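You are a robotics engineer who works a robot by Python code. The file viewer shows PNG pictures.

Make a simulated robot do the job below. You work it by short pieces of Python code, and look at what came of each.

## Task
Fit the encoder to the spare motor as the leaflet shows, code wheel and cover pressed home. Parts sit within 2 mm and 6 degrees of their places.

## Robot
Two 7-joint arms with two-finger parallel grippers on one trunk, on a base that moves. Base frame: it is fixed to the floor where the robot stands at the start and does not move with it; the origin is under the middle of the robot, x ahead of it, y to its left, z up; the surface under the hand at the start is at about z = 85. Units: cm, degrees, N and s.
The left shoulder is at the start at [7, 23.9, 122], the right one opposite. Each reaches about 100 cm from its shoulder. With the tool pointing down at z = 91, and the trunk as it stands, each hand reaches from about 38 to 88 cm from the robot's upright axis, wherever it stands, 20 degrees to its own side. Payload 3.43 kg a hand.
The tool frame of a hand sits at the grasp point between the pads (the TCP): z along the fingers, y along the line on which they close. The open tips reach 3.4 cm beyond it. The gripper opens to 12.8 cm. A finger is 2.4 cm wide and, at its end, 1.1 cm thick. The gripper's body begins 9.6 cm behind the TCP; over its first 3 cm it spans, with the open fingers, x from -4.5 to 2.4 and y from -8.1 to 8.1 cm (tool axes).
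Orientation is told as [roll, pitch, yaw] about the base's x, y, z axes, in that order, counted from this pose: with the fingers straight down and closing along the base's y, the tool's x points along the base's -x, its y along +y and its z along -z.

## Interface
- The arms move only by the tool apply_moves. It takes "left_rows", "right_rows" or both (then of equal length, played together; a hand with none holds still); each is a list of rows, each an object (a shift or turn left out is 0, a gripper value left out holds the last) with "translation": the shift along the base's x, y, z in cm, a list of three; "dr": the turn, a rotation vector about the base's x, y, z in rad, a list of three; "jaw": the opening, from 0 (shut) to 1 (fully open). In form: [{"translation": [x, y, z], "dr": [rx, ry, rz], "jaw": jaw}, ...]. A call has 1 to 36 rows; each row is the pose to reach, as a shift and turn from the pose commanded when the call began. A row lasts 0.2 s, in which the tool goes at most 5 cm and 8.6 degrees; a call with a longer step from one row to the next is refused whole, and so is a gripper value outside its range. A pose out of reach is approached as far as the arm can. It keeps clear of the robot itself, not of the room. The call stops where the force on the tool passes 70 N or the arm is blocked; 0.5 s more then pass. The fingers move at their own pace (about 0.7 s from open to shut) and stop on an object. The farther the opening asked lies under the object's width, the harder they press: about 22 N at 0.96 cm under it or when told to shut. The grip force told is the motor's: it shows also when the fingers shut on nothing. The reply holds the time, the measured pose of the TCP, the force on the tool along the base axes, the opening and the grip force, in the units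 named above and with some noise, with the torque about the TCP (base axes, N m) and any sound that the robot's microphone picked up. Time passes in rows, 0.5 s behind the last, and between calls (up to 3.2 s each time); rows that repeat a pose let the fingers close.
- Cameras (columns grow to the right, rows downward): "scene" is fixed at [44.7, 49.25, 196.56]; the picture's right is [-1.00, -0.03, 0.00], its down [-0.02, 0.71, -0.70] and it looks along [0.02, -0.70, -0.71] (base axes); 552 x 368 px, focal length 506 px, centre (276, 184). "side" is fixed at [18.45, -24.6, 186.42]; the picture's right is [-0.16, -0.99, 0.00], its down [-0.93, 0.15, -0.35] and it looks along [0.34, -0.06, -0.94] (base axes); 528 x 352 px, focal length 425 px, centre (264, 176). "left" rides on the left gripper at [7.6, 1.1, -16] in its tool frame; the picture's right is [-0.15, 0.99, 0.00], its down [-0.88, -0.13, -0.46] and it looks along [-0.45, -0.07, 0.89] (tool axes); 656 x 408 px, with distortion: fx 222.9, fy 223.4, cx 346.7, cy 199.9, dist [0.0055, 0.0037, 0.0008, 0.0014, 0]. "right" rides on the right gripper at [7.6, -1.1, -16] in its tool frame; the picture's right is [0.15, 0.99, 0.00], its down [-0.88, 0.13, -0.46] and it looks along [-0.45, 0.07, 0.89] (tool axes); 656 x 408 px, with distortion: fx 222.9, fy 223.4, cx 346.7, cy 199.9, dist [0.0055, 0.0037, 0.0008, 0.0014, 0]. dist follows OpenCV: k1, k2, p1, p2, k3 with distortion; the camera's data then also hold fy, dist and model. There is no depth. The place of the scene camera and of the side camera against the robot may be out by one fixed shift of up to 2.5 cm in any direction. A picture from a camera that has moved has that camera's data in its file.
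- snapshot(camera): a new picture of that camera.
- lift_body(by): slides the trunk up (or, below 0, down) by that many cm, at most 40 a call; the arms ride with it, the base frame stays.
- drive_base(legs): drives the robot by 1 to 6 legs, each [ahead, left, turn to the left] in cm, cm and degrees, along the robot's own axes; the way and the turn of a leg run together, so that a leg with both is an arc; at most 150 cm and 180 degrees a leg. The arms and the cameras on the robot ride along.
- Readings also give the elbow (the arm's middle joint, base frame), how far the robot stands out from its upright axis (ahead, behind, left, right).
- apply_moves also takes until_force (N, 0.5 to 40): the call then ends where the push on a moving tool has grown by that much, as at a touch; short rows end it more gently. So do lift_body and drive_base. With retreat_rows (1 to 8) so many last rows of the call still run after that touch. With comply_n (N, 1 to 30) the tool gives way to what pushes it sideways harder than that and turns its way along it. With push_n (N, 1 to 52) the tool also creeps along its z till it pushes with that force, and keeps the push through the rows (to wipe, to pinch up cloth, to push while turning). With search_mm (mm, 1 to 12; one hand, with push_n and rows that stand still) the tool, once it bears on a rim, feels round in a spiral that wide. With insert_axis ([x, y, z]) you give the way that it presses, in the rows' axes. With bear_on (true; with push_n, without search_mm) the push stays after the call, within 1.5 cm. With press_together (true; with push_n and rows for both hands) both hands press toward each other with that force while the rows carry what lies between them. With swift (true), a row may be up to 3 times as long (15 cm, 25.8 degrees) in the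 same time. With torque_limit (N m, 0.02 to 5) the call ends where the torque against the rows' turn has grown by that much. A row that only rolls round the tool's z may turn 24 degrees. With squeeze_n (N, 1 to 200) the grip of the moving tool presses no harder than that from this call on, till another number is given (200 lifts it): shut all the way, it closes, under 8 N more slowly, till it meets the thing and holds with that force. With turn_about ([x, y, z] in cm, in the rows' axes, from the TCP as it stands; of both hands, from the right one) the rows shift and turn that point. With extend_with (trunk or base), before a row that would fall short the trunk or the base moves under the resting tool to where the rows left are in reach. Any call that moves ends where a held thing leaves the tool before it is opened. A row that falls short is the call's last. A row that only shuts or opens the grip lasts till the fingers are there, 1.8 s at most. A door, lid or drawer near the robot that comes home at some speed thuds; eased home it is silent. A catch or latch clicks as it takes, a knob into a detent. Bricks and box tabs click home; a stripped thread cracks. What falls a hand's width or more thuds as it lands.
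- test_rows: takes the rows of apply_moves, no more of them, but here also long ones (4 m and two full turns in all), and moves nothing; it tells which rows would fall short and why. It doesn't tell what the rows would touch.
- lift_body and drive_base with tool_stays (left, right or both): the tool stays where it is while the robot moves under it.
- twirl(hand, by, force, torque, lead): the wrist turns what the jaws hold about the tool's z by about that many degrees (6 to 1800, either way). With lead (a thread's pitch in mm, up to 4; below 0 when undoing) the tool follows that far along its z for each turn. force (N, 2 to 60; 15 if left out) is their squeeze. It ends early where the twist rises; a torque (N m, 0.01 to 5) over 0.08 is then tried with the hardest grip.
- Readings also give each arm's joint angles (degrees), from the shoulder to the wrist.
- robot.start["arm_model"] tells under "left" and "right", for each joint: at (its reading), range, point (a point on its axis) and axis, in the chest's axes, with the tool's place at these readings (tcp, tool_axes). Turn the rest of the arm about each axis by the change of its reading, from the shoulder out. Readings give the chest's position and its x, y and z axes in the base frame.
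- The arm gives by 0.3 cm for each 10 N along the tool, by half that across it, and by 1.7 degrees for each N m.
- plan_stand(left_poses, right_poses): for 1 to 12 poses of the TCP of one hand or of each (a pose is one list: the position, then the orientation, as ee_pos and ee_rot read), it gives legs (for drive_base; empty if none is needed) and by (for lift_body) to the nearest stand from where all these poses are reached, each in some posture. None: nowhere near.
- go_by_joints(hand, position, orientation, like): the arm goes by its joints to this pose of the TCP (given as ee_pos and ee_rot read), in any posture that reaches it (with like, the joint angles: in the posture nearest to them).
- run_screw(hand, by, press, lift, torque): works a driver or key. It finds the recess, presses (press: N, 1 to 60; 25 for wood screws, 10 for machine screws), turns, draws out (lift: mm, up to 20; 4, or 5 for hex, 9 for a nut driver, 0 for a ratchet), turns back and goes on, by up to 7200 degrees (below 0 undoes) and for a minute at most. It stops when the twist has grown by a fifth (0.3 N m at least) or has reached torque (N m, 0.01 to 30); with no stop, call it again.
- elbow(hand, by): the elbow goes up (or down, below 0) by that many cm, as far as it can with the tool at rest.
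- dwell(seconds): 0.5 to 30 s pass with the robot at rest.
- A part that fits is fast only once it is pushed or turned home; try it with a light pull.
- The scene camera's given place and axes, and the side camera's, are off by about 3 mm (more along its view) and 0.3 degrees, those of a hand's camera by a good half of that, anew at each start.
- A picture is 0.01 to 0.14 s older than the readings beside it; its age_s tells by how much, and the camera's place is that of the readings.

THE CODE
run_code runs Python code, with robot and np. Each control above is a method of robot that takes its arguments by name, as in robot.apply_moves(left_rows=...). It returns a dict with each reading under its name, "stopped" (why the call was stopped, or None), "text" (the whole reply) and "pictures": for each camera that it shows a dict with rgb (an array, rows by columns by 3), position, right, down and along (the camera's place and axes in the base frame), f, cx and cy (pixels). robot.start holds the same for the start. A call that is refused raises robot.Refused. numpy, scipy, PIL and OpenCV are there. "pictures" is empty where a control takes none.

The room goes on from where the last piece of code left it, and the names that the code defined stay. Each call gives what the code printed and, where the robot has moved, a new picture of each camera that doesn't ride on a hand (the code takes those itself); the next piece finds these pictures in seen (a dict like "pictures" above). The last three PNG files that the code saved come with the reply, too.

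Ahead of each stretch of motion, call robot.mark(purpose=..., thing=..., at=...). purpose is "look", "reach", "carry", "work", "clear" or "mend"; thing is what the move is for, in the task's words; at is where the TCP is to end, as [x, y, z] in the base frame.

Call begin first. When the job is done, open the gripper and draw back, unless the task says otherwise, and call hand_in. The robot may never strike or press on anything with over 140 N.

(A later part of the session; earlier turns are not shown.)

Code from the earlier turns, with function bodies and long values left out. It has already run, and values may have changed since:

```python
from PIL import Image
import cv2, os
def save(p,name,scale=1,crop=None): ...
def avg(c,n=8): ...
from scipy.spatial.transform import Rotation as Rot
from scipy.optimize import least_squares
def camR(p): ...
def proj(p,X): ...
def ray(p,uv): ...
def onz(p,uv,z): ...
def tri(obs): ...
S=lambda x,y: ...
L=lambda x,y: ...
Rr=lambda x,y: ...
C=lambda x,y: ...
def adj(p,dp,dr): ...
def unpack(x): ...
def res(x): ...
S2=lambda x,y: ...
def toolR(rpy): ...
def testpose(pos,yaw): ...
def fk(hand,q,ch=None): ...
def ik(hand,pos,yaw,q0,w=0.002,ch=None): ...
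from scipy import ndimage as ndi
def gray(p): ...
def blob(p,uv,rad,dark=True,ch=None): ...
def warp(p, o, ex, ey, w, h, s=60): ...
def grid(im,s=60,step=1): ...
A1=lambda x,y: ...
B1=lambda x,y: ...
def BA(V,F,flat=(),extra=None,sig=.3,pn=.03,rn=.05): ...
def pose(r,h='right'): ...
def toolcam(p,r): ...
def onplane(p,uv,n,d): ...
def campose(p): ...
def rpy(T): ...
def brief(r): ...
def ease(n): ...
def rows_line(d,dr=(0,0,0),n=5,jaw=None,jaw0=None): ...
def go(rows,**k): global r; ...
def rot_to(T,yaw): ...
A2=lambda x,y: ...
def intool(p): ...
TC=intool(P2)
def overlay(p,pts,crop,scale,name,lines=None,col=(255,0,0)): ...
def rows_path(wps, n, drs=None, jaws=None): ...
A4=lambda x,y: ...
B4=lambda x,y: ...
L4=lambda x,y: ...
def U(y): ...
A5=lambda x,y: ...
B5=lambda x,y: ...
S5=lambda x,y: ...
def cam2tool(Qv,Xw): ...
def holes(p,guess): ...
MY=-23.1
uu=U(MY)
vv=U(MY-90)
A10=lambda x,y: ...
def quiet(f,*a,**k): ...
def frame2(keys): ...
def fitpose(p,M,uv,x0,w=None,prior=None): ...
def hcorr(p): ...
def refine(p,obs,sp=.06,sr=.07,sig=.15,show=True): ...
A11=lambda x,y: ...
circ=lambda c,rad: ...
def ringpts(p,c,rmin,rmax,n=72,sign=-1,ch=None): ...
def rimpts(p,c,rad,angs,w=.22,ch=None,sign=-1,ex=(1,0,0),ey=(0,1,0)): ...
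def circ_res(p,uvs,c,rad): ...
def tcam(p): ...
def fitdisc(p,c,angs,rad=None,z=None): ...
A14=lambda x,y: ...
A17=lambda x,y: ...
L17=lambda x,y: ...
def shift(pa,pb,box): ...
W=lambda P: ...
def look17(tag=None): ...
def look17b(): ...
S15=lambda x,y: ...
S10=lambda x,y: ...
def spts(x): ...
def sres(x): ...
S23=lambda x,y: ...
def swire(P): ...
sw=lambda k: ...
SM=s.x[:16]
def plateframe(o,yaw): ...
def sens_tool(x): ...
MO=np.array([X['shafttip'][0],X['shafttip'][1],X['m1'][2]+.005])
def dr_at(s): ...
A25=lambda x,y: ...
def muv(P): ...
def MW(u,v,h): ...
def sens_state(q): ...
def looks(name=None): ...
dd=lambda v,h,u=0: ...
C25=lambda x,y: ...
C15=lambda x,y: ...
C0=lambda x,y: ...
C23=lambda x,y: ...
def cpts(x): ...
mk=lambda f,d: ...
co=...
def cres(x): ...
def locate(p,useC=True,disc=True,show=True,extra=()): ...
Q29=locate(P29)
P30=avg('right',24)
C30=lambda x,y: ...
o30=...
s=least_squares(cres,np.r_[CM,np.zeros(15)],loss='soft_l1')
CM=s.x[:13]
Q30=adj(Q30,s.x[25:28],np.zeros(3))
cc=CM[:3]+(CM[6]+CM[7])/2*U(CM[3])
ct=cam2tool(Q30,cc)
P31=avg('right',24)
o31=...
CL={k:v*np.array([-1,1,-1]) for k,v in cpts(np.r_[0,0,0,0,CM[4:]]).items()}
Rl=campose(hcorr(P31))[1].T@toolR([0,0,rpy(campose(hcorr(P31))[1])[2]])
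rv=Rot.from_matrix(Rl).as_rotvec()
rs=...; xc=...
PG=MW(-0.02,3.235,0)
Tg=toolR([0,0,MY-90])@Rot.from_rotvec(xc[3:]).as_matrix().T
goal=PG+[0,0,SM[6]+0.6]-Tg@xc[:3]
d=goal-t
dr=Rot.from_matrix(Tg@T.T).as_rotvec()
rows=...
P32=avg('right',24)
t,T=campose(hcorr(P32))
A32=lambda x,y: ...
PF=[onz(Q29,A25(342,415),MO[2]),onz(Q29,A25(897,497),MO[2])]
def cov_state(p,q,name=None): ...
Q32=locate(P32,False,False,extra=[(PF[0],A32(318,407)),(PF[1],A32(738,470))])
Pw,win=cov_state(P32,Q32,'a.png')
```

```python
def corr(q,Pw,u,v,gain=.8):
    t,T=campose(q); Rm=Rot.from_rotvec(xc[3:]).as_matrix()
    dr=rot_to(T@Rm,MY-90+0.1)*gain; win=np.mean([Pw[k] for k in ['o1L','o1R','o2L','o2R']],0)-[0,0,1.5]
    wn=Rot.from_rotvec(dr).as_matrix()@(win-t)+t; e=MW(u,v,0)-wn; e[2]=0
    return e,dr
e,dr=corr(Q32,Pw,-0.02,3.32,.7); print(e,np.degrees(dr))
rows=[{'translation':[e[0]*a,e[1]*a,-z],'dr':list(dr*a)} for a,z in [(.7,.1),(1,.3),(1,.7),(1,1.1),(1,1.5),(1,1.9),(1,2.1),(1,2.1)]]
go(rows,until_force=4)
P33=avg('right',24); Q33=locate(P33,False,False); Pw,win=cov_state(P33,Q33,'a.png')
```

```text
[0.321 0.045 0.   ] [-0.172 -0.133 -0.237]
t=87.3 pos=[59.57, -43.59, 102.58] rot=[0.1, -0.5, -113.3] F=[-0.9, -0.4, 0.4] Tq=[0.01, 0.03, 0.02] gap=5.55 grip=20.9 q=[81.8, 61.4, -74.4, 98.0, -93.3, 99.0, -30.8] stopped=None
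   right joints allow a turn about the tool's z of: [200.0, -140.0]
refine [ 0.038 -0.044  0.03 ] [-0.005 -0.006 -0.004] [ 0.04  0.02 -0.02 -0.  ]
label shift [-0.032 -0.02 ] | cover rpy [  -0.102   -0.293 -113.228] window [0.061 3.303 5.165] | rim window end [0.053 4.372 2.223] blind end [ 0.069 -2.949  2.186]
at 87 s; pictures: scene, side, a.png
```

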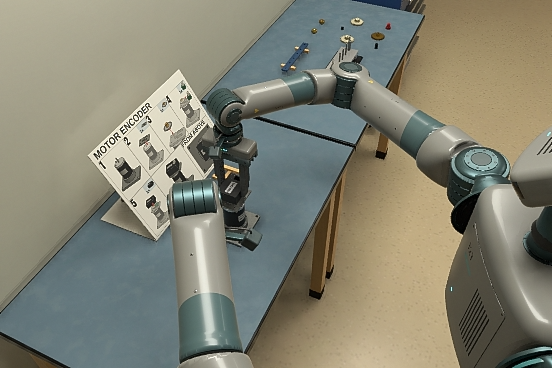

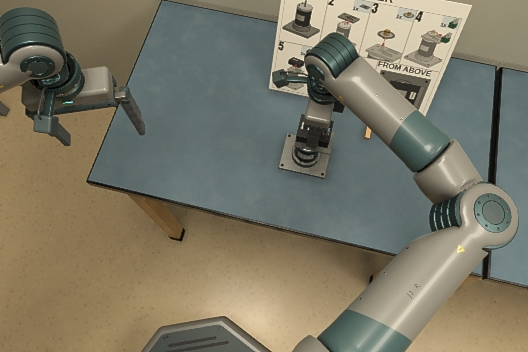

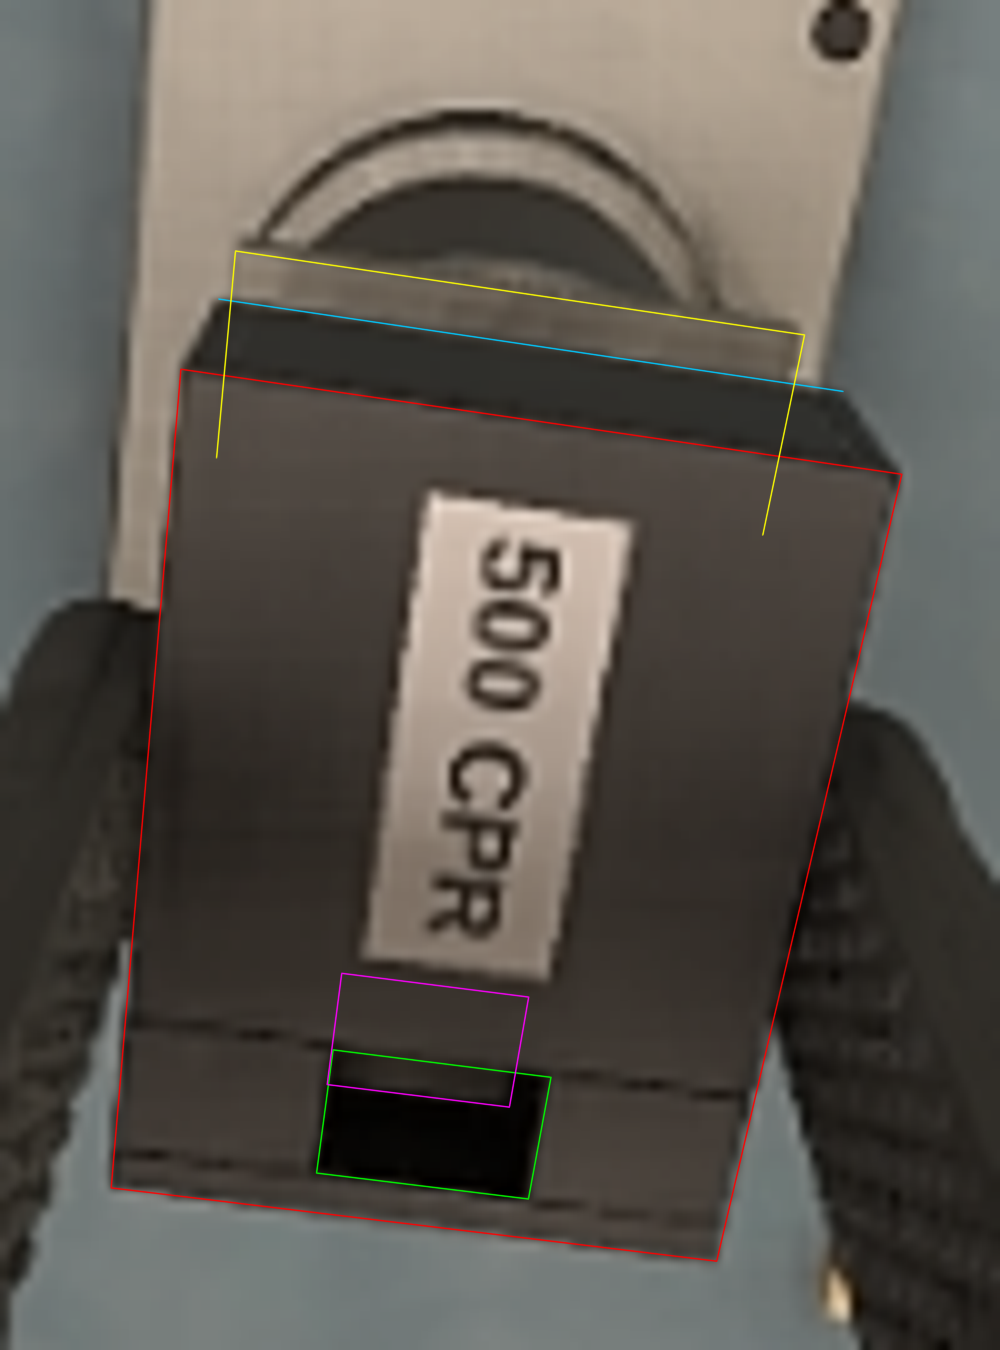

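```python
e=-0.08*uu-0.04*vv
rows=[{'translation':[e[0],e[1],-z]} for z in [.1,.3,.55,.8,.92,.92]]
go(rows,until_force=4)
P34=avg('right',32); Q34=locate(P34,False,False); Pw,win=cov_state(P34,Q34,'a.png')
pb=dict(P34); pb['rgb']=255*(np.clip(P34['rgb'],0,255)/255)**.6; save(pb,'b.png',28,(325,195,362,228))
```

```text
t=88.8 pos=[59.53, -43.52, 101.73] rot=[0.1, -0.5, -113.3] F=[0.1, 0.0, 0.1] Tq=[-0.01, 0.01, -0.01] gap=5.55 grip=21.5 q=[80.9, 61.4, -74.6, 98.2, -93.9, 98.1, -30.8] stopped=None
   right joints allow a turn about the tool's z of: [200.0, -140.0]
refine [-0.007 -0.019 -0.012] [-0.003  0.001 -0.001] [-0.01  0.    0.01  0.  ]
label shift [-0.028 -0.011] | cover rpy [  -0.081   -0.368 -113.146] window [-0.008  3.249  4.337] | rim window end [-0.013  4.322  1.397] blind end [-0.007 -2.999  1.35 ]
at 89 s; pictures: scene, side, a.png, b.png
```

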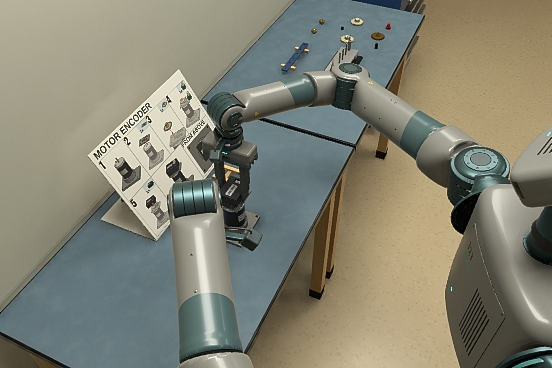

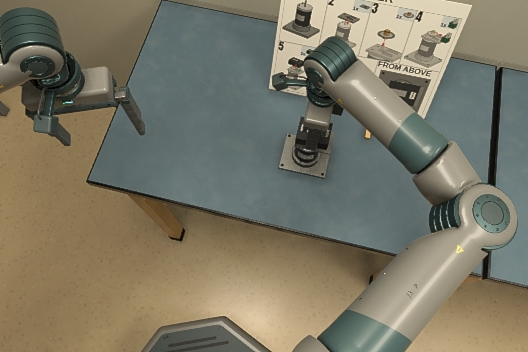

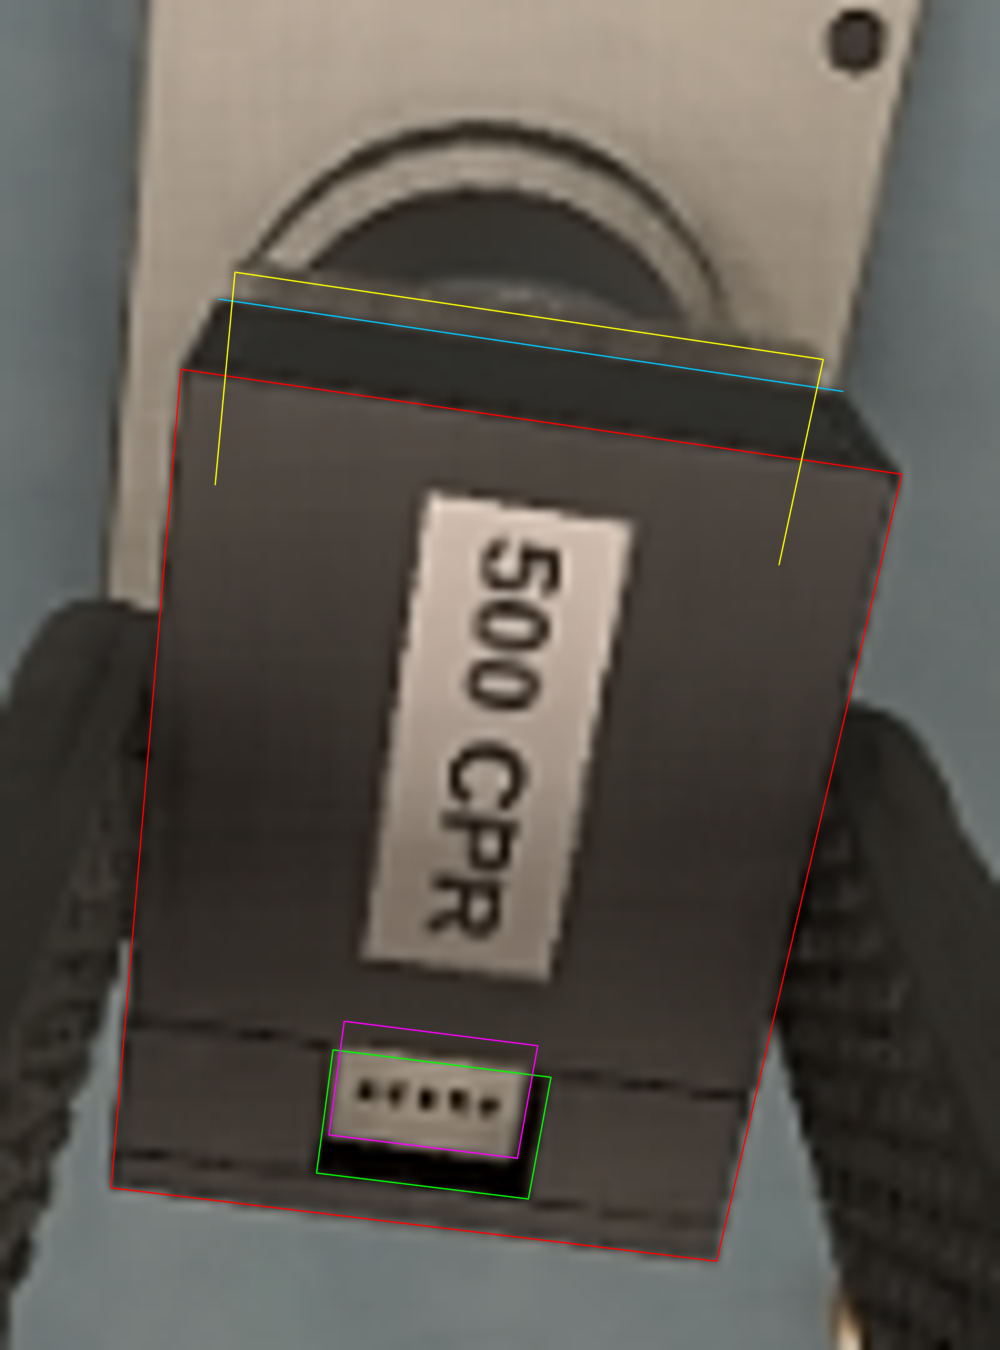

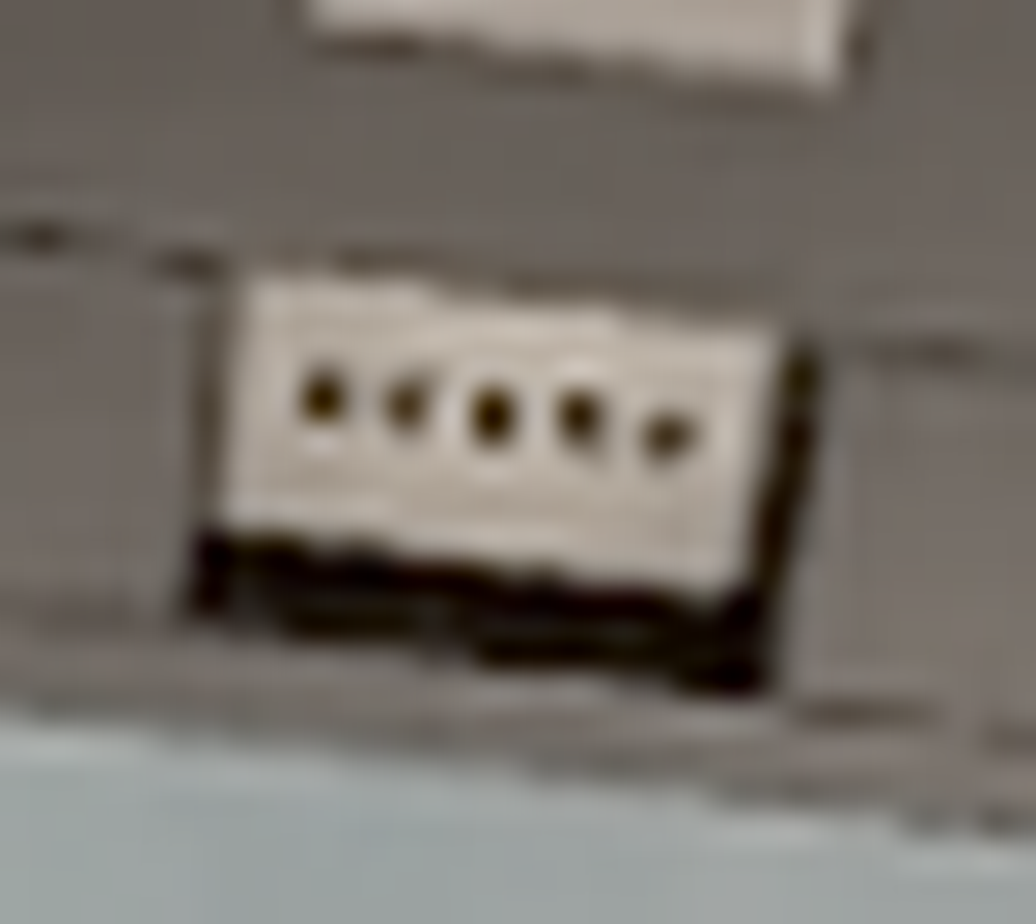

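```python
robot.mark(purpose='work',thing='encoder cover',at=[59.53,-43.52,100.3])
rows=[{'translation':[0,0,-z]} for z in [.12,.25,.38,.52,.7,.9,1.1,1.25,1.38,1.5,1.62,1.74]]
go(rows,until_force=6)
P35=avg('right',32); Q35=locate(P35,False,False); Pw,win=cov_state(P35,Q35,'a.png')
PL35=avg('left',16); save(PL35,'c.png',12,(45,135,160,220))
```

```text
t=90.4 pos=[59.47, -43.33, 101.66] rot=[0.2, -0.5, -113.3] F=[0.5, -0.5, 1.4] Tq=[-0.04, -0.02, 0.01] gap=5.55 grip=21.1 q=[80.7, 61.4, -74.5, 98.4, -94.0, 98.0, -30.6] stopped=stopped in row 6 (right hand): the force on the tool changed by as much as was asked; the commanded pose now lies on the row's line, as far along as the tool got
   right joints allow a turn about the tool's z of: [200.0, -140.0]
   stopped in row 6 (right hand): the force on the tool changed by as much as was asked; the commanded pose now lies on the row's line, as far along as the tool got
refine [ 0.024 -0.038  0.043] [-0.003 -0.004  0.016] [ 0.06 -0.05 -0.05  0.06]
label shift [-0.025 -0.016] | cover rpy [  -0.106   -0.412 -113.218] window [-0.061  3.221  4.14 ] | rim window end [-0.068  4.297  1.2  ] blind end [-0.053 -3.024  1.148]
at 90 s; pictures: scene, side, a.png, c.png
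```

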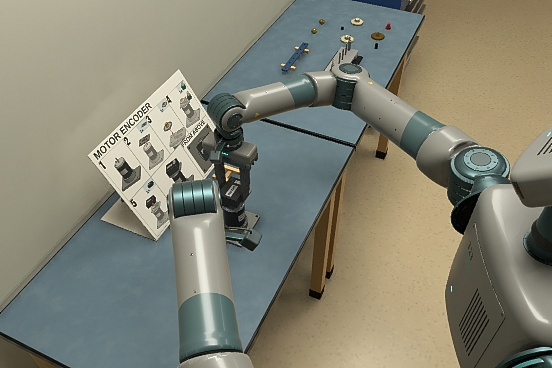

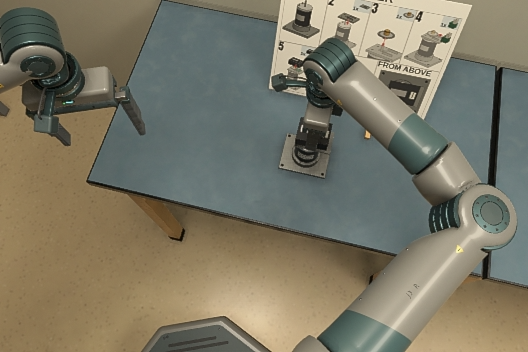

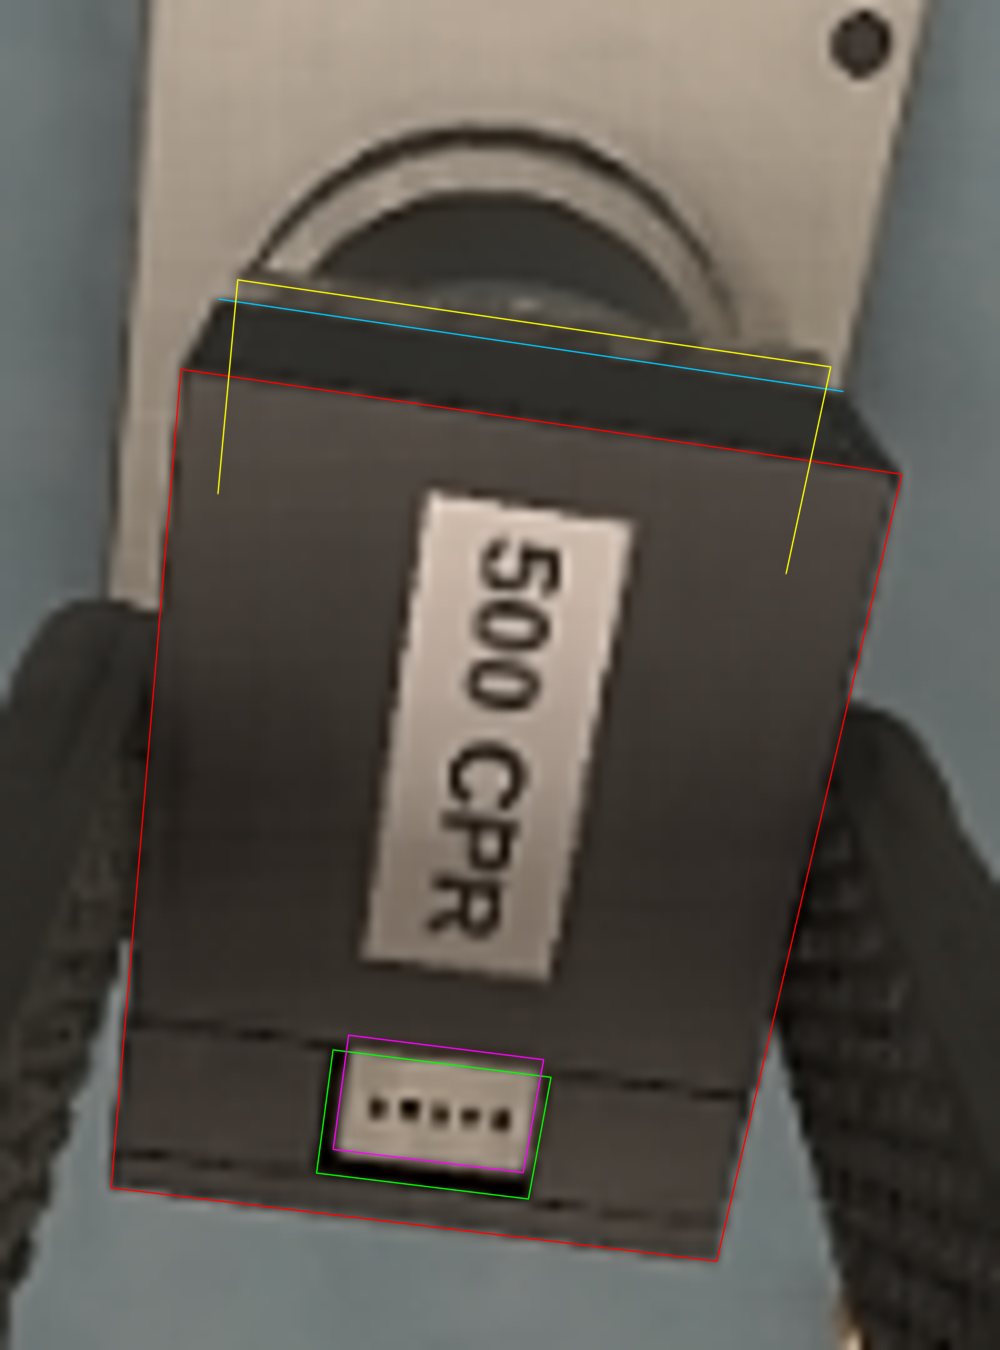

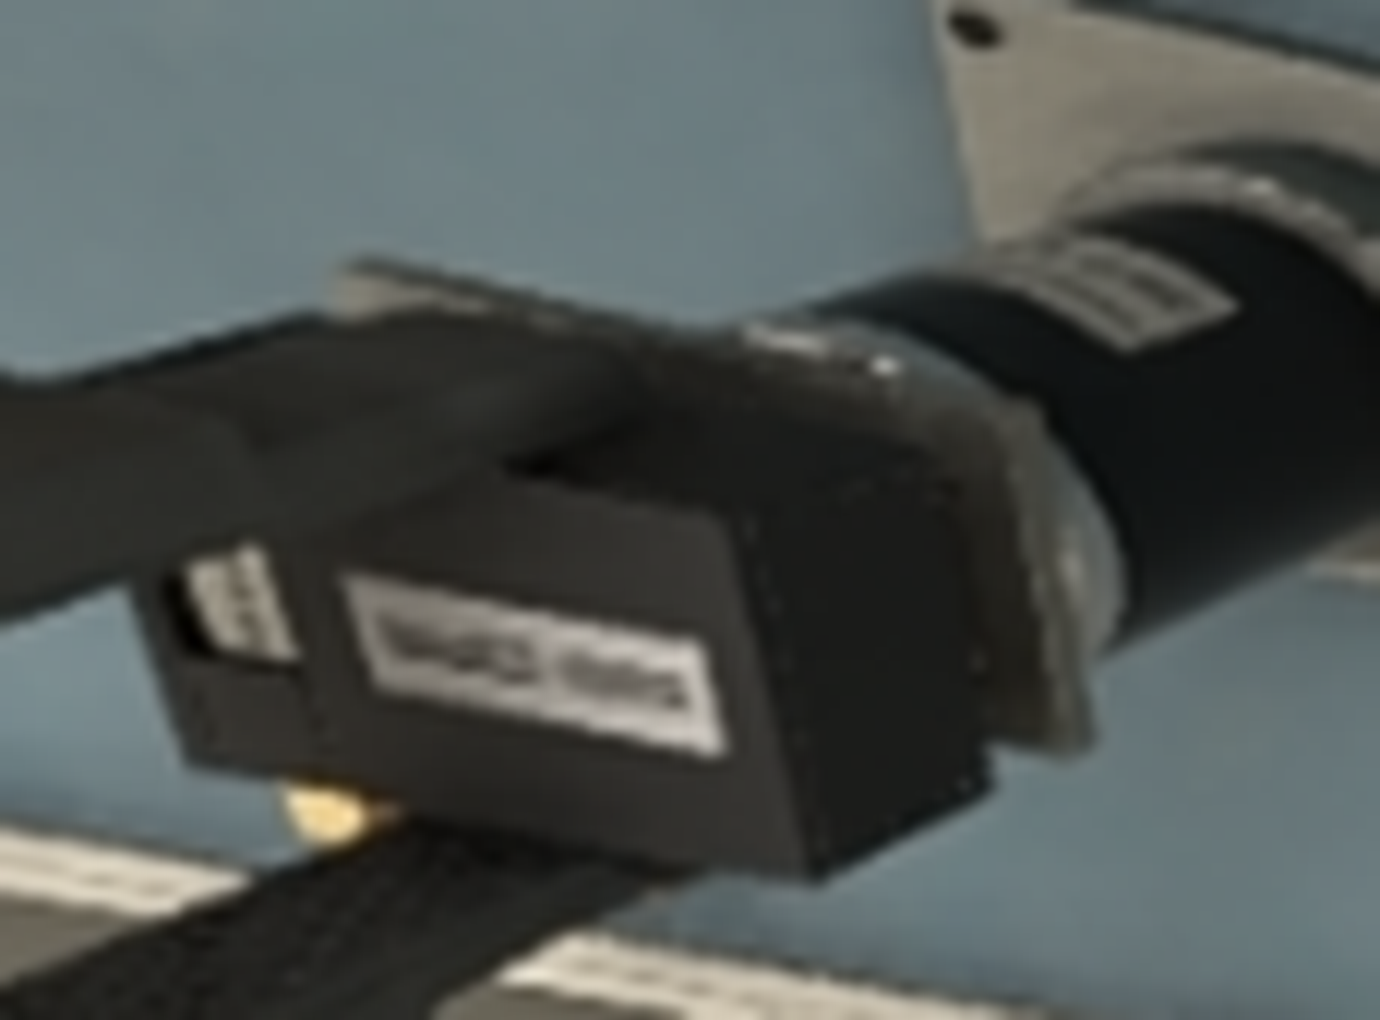

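```python
def winview(p,q,name,depth=None):
    t,T=campose(q); Rm=Rot.from_rotvec(xc[3:]).as_matrix(); Tc=T@Rm
    Pw={k:T@(Rm@v+xc[:3])+t for k,v in CL.items()}; win=np.mean([Pw[k] for k in ['o1L','o1R','o2L','o2R']],0)
    dep=win[2]-(MO[2]+SM[6]) if depth is None else depth
    pb=dict(q); pb['rgb']=255*(np.clip(p['rgb'],0,255)/255)**.7
    ims=[]
    for dz in (0,dep):
        im=warp(pb,win+Tc[:,2]*dz,Tc[:,1],-Tc[:,0],3,2.6,230)
        for a,b,col in [(CM[8]/2,CM[9]/2,(0,255,0))]: cv2.rectangle(im,(int(345-a*230),int(299-b*230)),(int(345+a*230),int(299+b*230)),col,1)
        ims.append(im)
    Image.fromarray(np.hstack(ims)).save(name)
    g_=ims[1].astype(float).mean(2); xs_=(np.arange(690)+.5)/230-1.5; ys_=(np.arange(598)+.5)/230-1.3
    row=g_[330:400].mean(0); col=np.r_[g_[:,190:500].mean(1)]
    dr_=np.gradient(ndi.gaussian_filter1d(row,3)); dc=np.gradient(ndi.gaussian_filter1d(col,3))
    l=xs_[60+np.argmax(dr_[60:220])]; r_=xs_[470+np.argmin(dr_[470:640])]; b=ys_[380+np.argmin(dc[380:520])]; f_=ys_[80+np.argmax(dc[80:240])]
    print('depth',round(dep,2),'plug left,right',round(l,3),round(r_,3),'mid',round((l+r_)/2,3),'front(seen),rear',round(f_,3),round(b,3),'window half',CM[8]/2,CM[9]/2)
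winview(P34,Q34,'a.png'); winview(P35,Q35,'b.png')
```

```text
depth 0.59 plug left,right -0.893 0.846 mid -0.024 front(seen),rear -0.354 0.646 window half 0.9652413230727969 0.636038167429881
depth 0.4 plug left,right -0.841 0.946 mid 0.052 front(seen),rear -0.45 0.685 window half 0.9652413230727969 0.636038167429881
at 90 s; pictures: a.png, b.png
```

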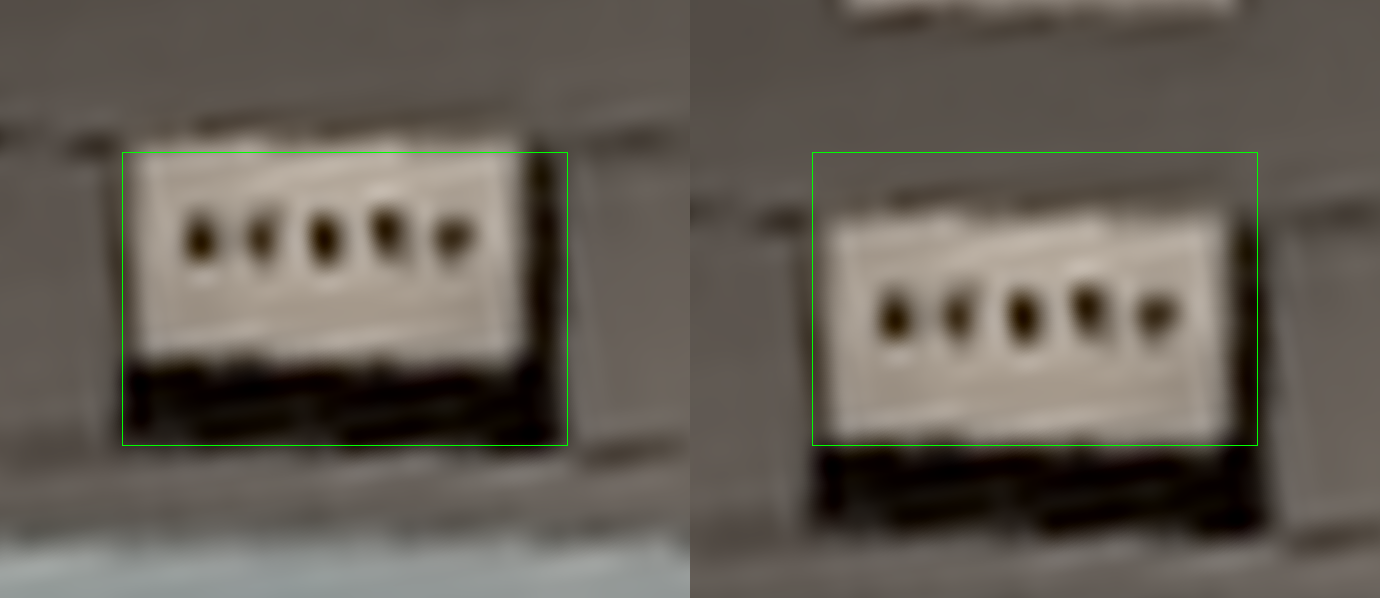

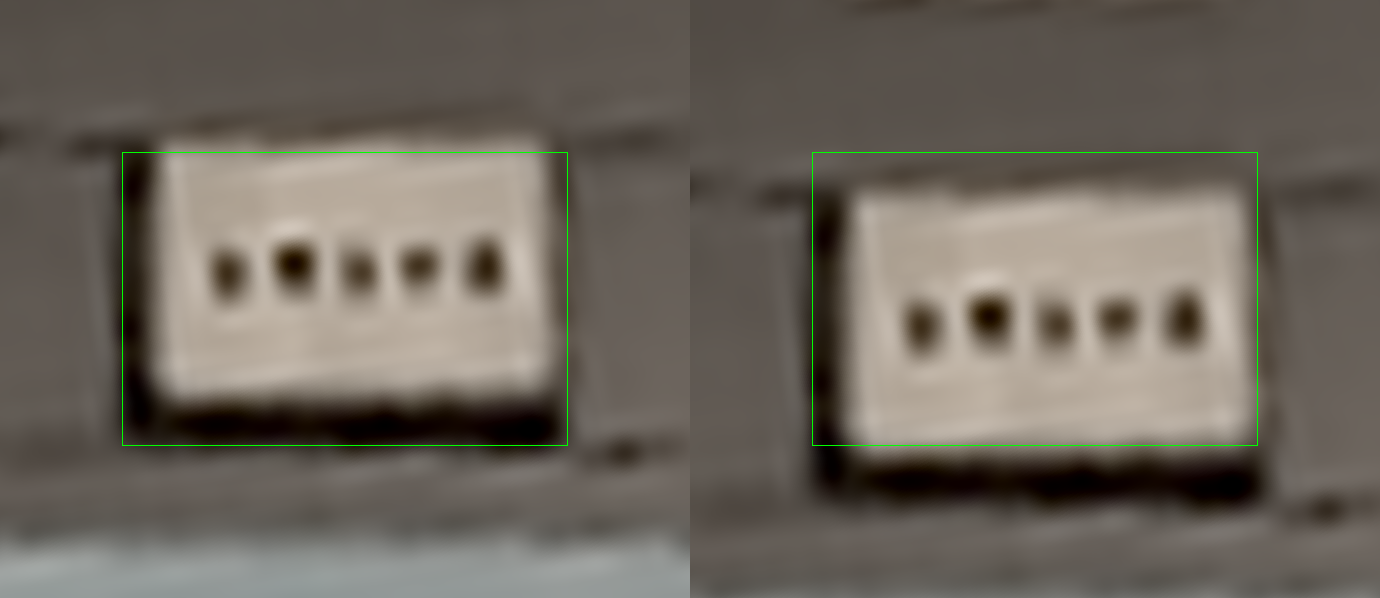

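```python
e=0.05*uu+0.09*vv
go([{'translation':[0,0,.18]},{'translation':[e[0],e[1],.2]},{'translation':[e[0],e[1],.1]},{'translation':[e[0],e[1],.1]}])
P36=avg('right',32); Q36=locate(P36,False,False); Pw,win=cov_state(P36,Q36); winview(P36,Q36,'b.png')
```

```text
t=91.3 pos=[59.41, -43.56, 101.68] rot=[0.1, -0.4, -113.3] F=[0.2, 0.2, -0.3] Tq=[0.0, -0.02, 0.0] gap=5.55 grip=21.2 q=[80.8, 61.5, -74.4, 98.3, -93.9, 98.1, -30.8] stopped=None
   right joints allow a turn about the tool's z of: [200.0, -140.0]
refine [-0.009 -0.025  0.051] [-0.001 -0.     0.006] [ 0.06 -0.01 -0.06  0.02]
label shift [-0.026 -0.012] | cover rpy [  -0.073   -0.283 -113.169] window [-0.057  3.326  4.255] | rim window end [-0.062  4.395  1.314] blind end [-0.053 -2.925  1.278]
depth 0.51 plug left,right -0.872 0.893 mid 0.011 front(seen),rear -0.393 0.524 window half 0.9652413230727969 0.636038167429881
at 91 s; pictures: scene, side, b.png
```

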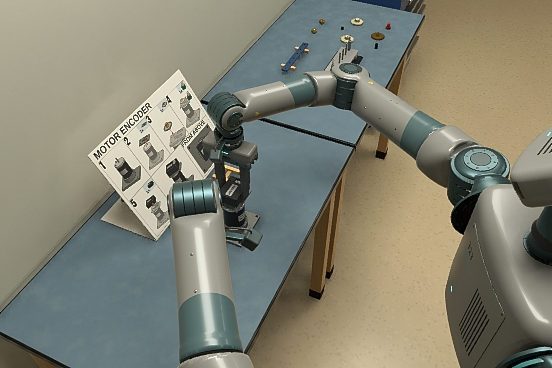

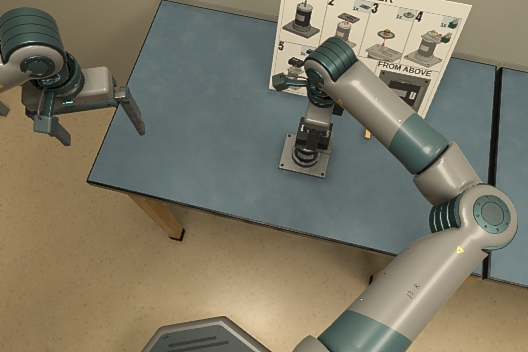

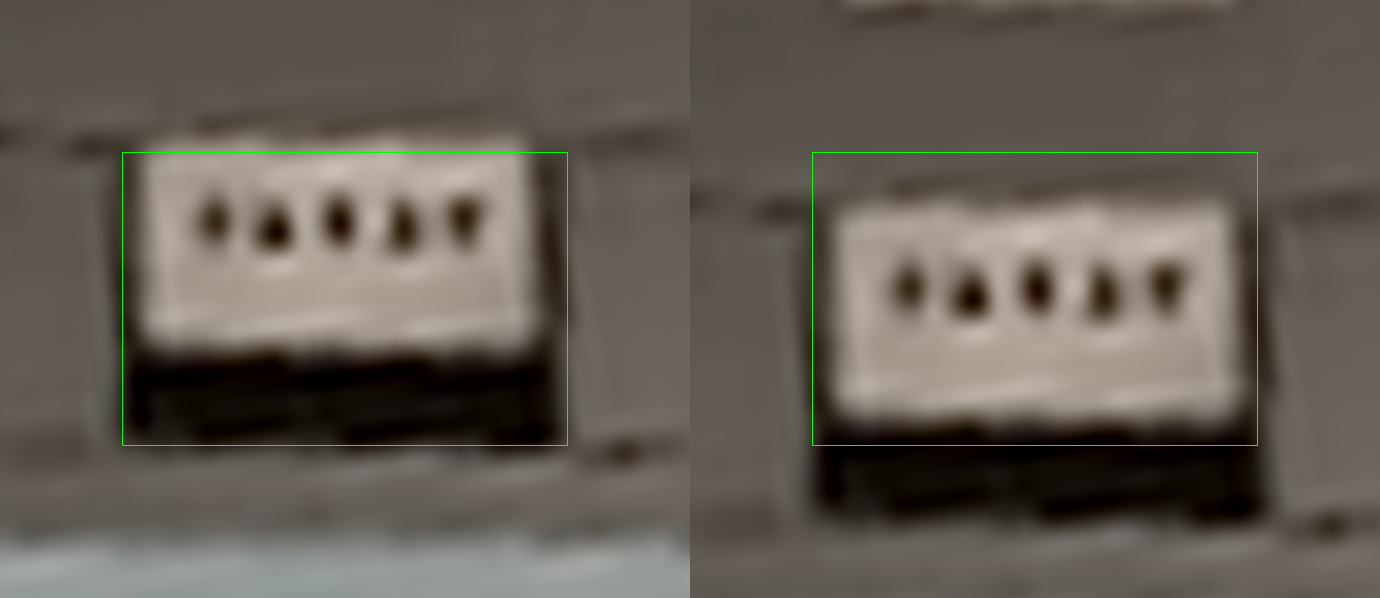

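```python
rows=[{'translation':[0,0,-z]} for z in [.1,.2,.3,.45,.62,.82,1.02,1.18,1.3,1.42,1.54,1.66,1.78]]
go(rows,until_force=6)
P37=avg('right',32); Q37=locate(P37,False,False); Pw,win=cov_state(P37,Q37,'a.png'); winview(P37,Q37,'b.png')
PL37=avg('left',16); save(PL37,'c.png',12,(45,135,160,220))
```

```text
t=92.9 pos=[59.38, -43.66, 101.54] rot=[0.1, -0.5, -113.3] F=[-0.2, -0.5, 2.0] Tq=[-0.05, -0.02, 0.03] gap=5.55 grip=21.5 q=[80.6, 61.5, -74.4, 98.3, -94.0, 98.1, -30.9] stopped=stopped in row 5 (right hand): the force on the tool changed by as much as was asked; the commanded pose now lies on the row's line, as far along as the tool got
   right joints allow a turn about the tool's z of: [200.0, -140.0]
   stopped in row 5 (right hand): the force on the tool changed by as much as was asked; the commanded pose now lies on the row's line, as far along as the tool got
refine [-0.056 -0.102  0.068] [-0.01   0.006  0.009] [ 0.07 -0.   -0.07  0.04]
label shift [-0.024 -0.019] | cover rpy [  -0.09    -0.37  -113.198] window [-0.054  3.374  4.165] | rim window end [-0.06   4.447  1.225] blind end [-0.048 -2.874  1.178]
depth 0.42 plug left,right -0.876 0.867 mid -0.004 front(seen),rear -0.45 0.546 window half 0.9652413230727969 0.636038167429881
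at 93 s; pictures: scene, side, a.png, b.png, c.png
```

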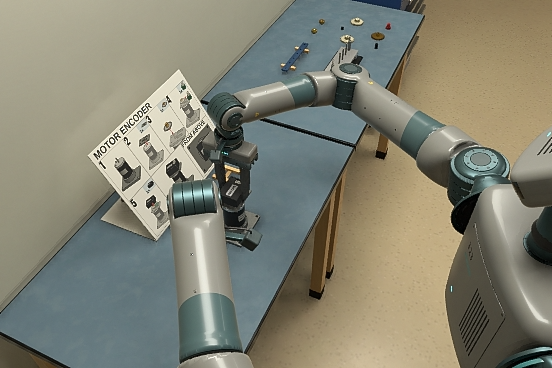

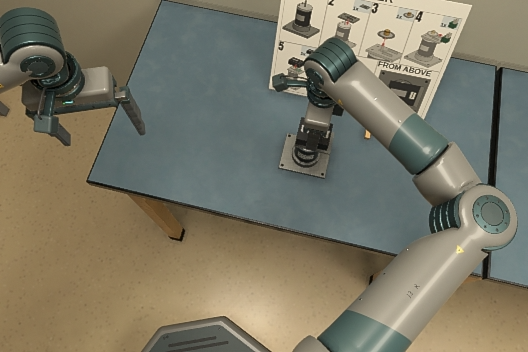

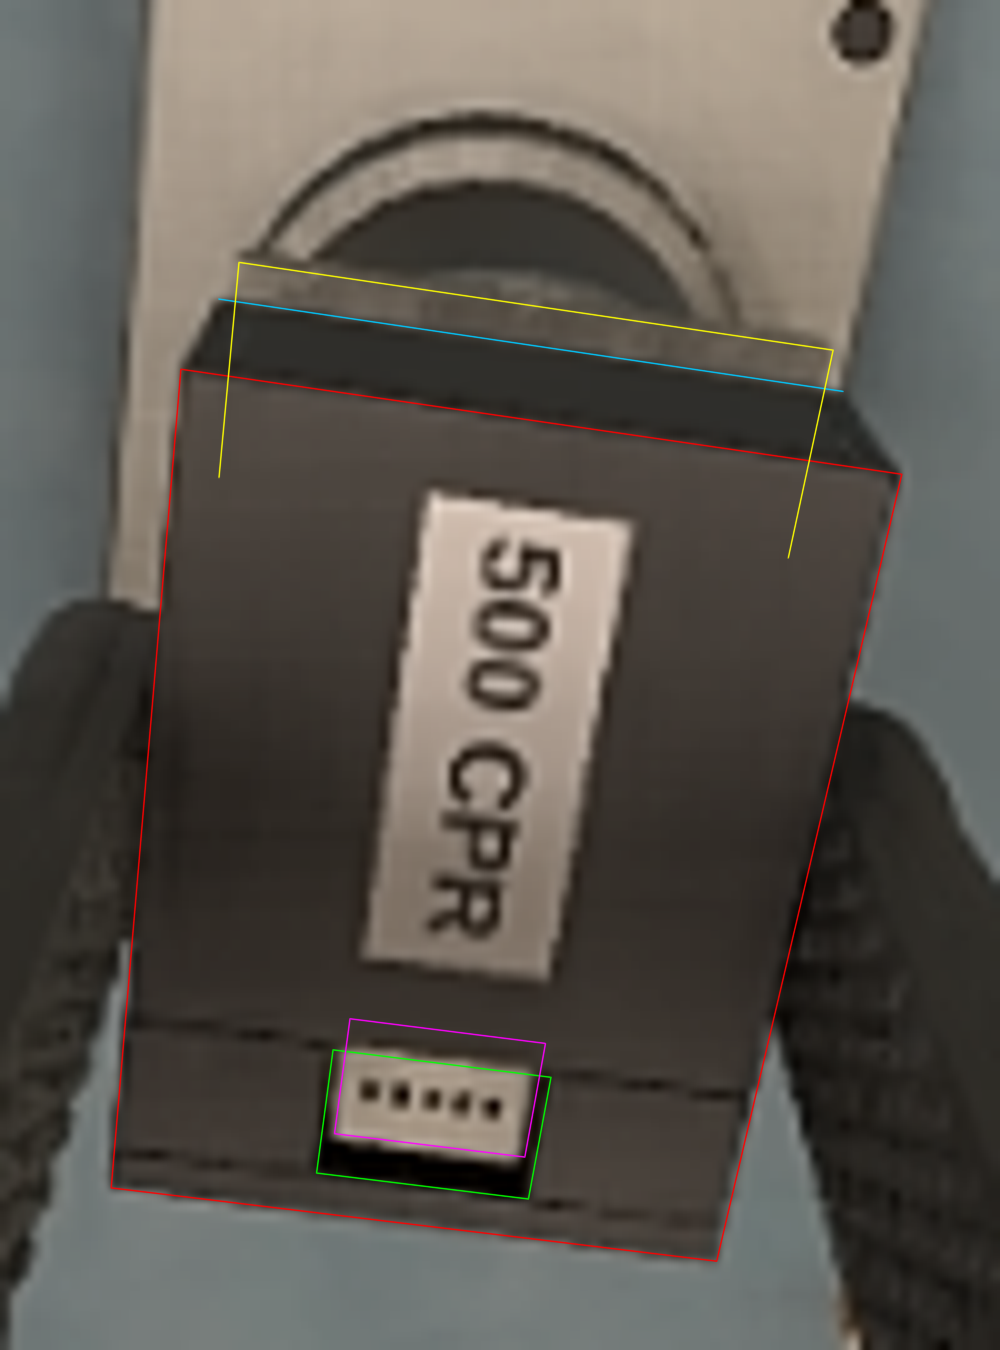

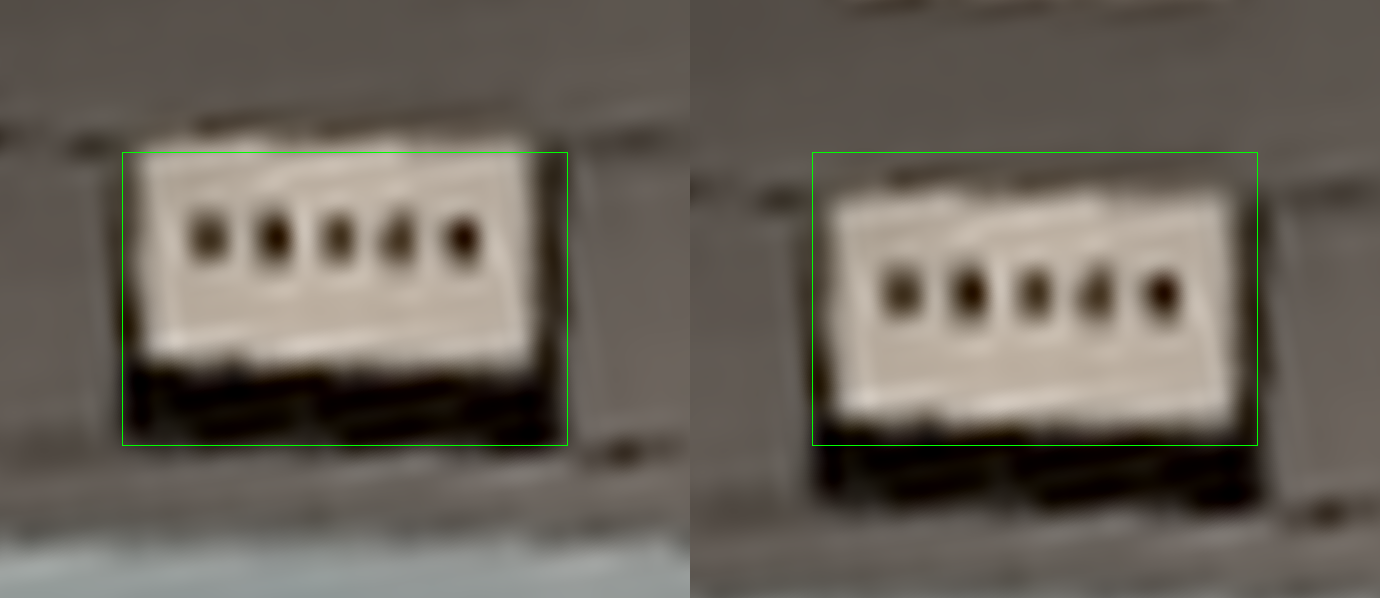

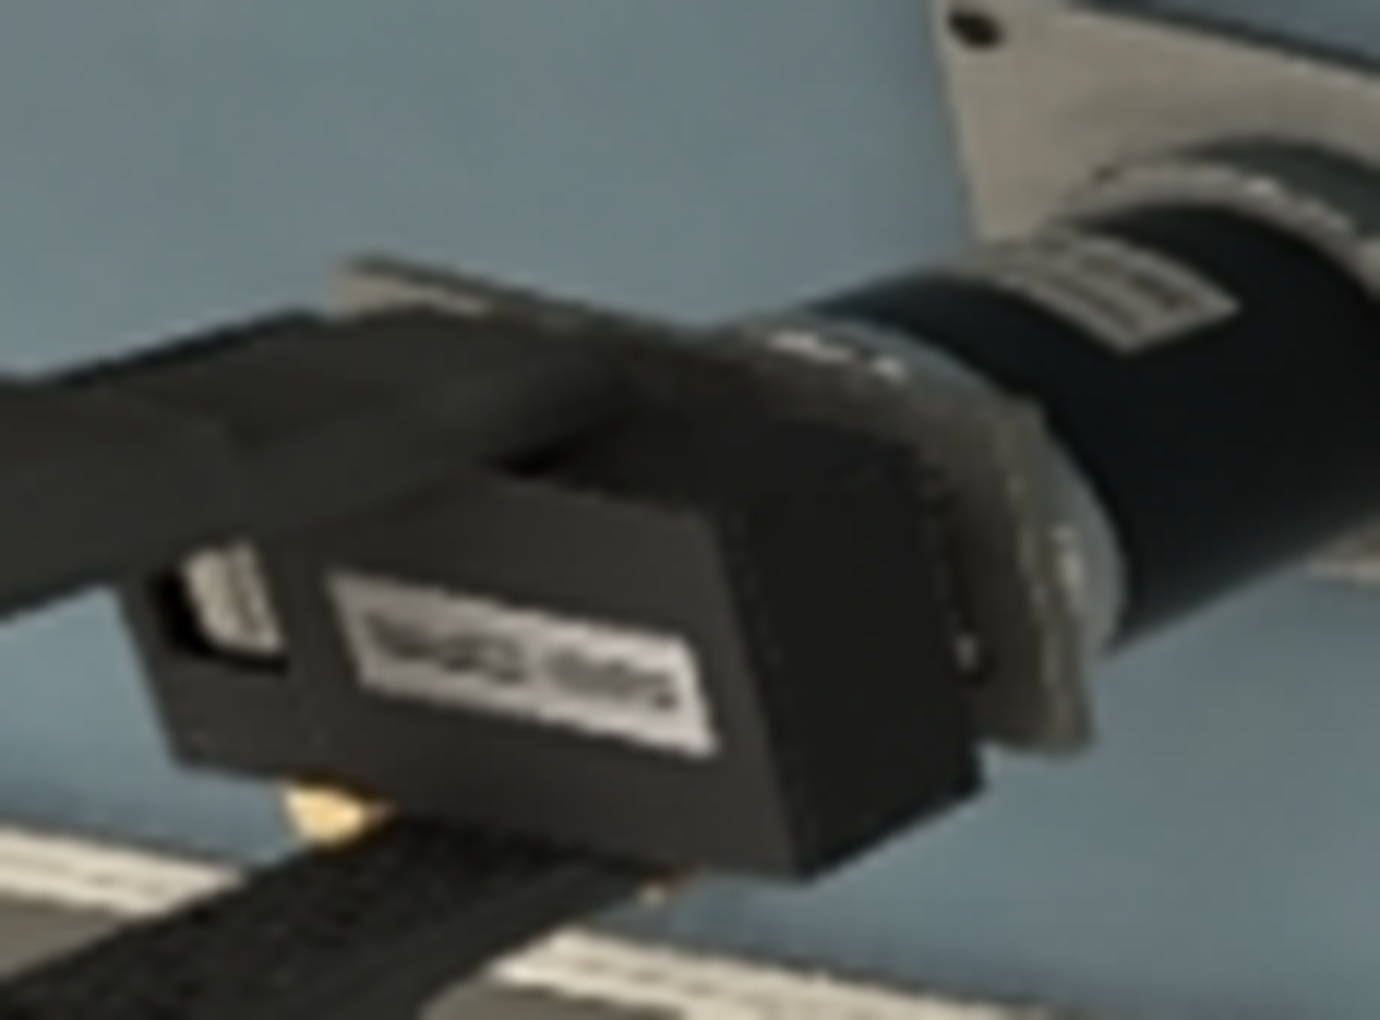

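```python
e=0.01*uu-0.08*vv
go([{'translation':[0,0,.07]},{'translation':[e[0],e[1],.07]},{'translation':[e[0],e[1],.03]},{'translation':[e[0],e[1],.03]}])
P38=avg('right',32); Q38=locate(P38,False,False); Pw,win=cov_state(P38,Q38); winview(P38,Q38,'b.png')
```

```text
t=93.9 pos=[59.6, -43.46, 101.48] rot=[0.1, -0.5, -113.3] F=[1.0, -1.0, -0.2] Tq=[0.0, -0.01, 0.01] gap=5.55 grip=21.0 q=[80.5, 61.4, -74.4, 98.2, -94.0, 98.1, -30.7] stopped=None
   right joints allow a turn about the tool's z of: [200.0, -140.0]
refine [-0.008  0.021  0.017] [0.004 0.002 0.032] [ 0.04 -0.11 -0.04  0.11]
label shift [-0.026 -0.015] | cover rpy [  -0.124   -0.217 -113.262] window [-0.013  3.237  4.079] | rim window end [-0.023  4.303  1.136] blind end [-0.002 -3.018  1.108]
depth 0.34 plug left,right -0.902 0.833 mid -0.035 front(seen),rear -0.476 0.628 window half 0.9652413230727969 0.636038167429881
at 94 s; pictures: scene, side, b.png
```

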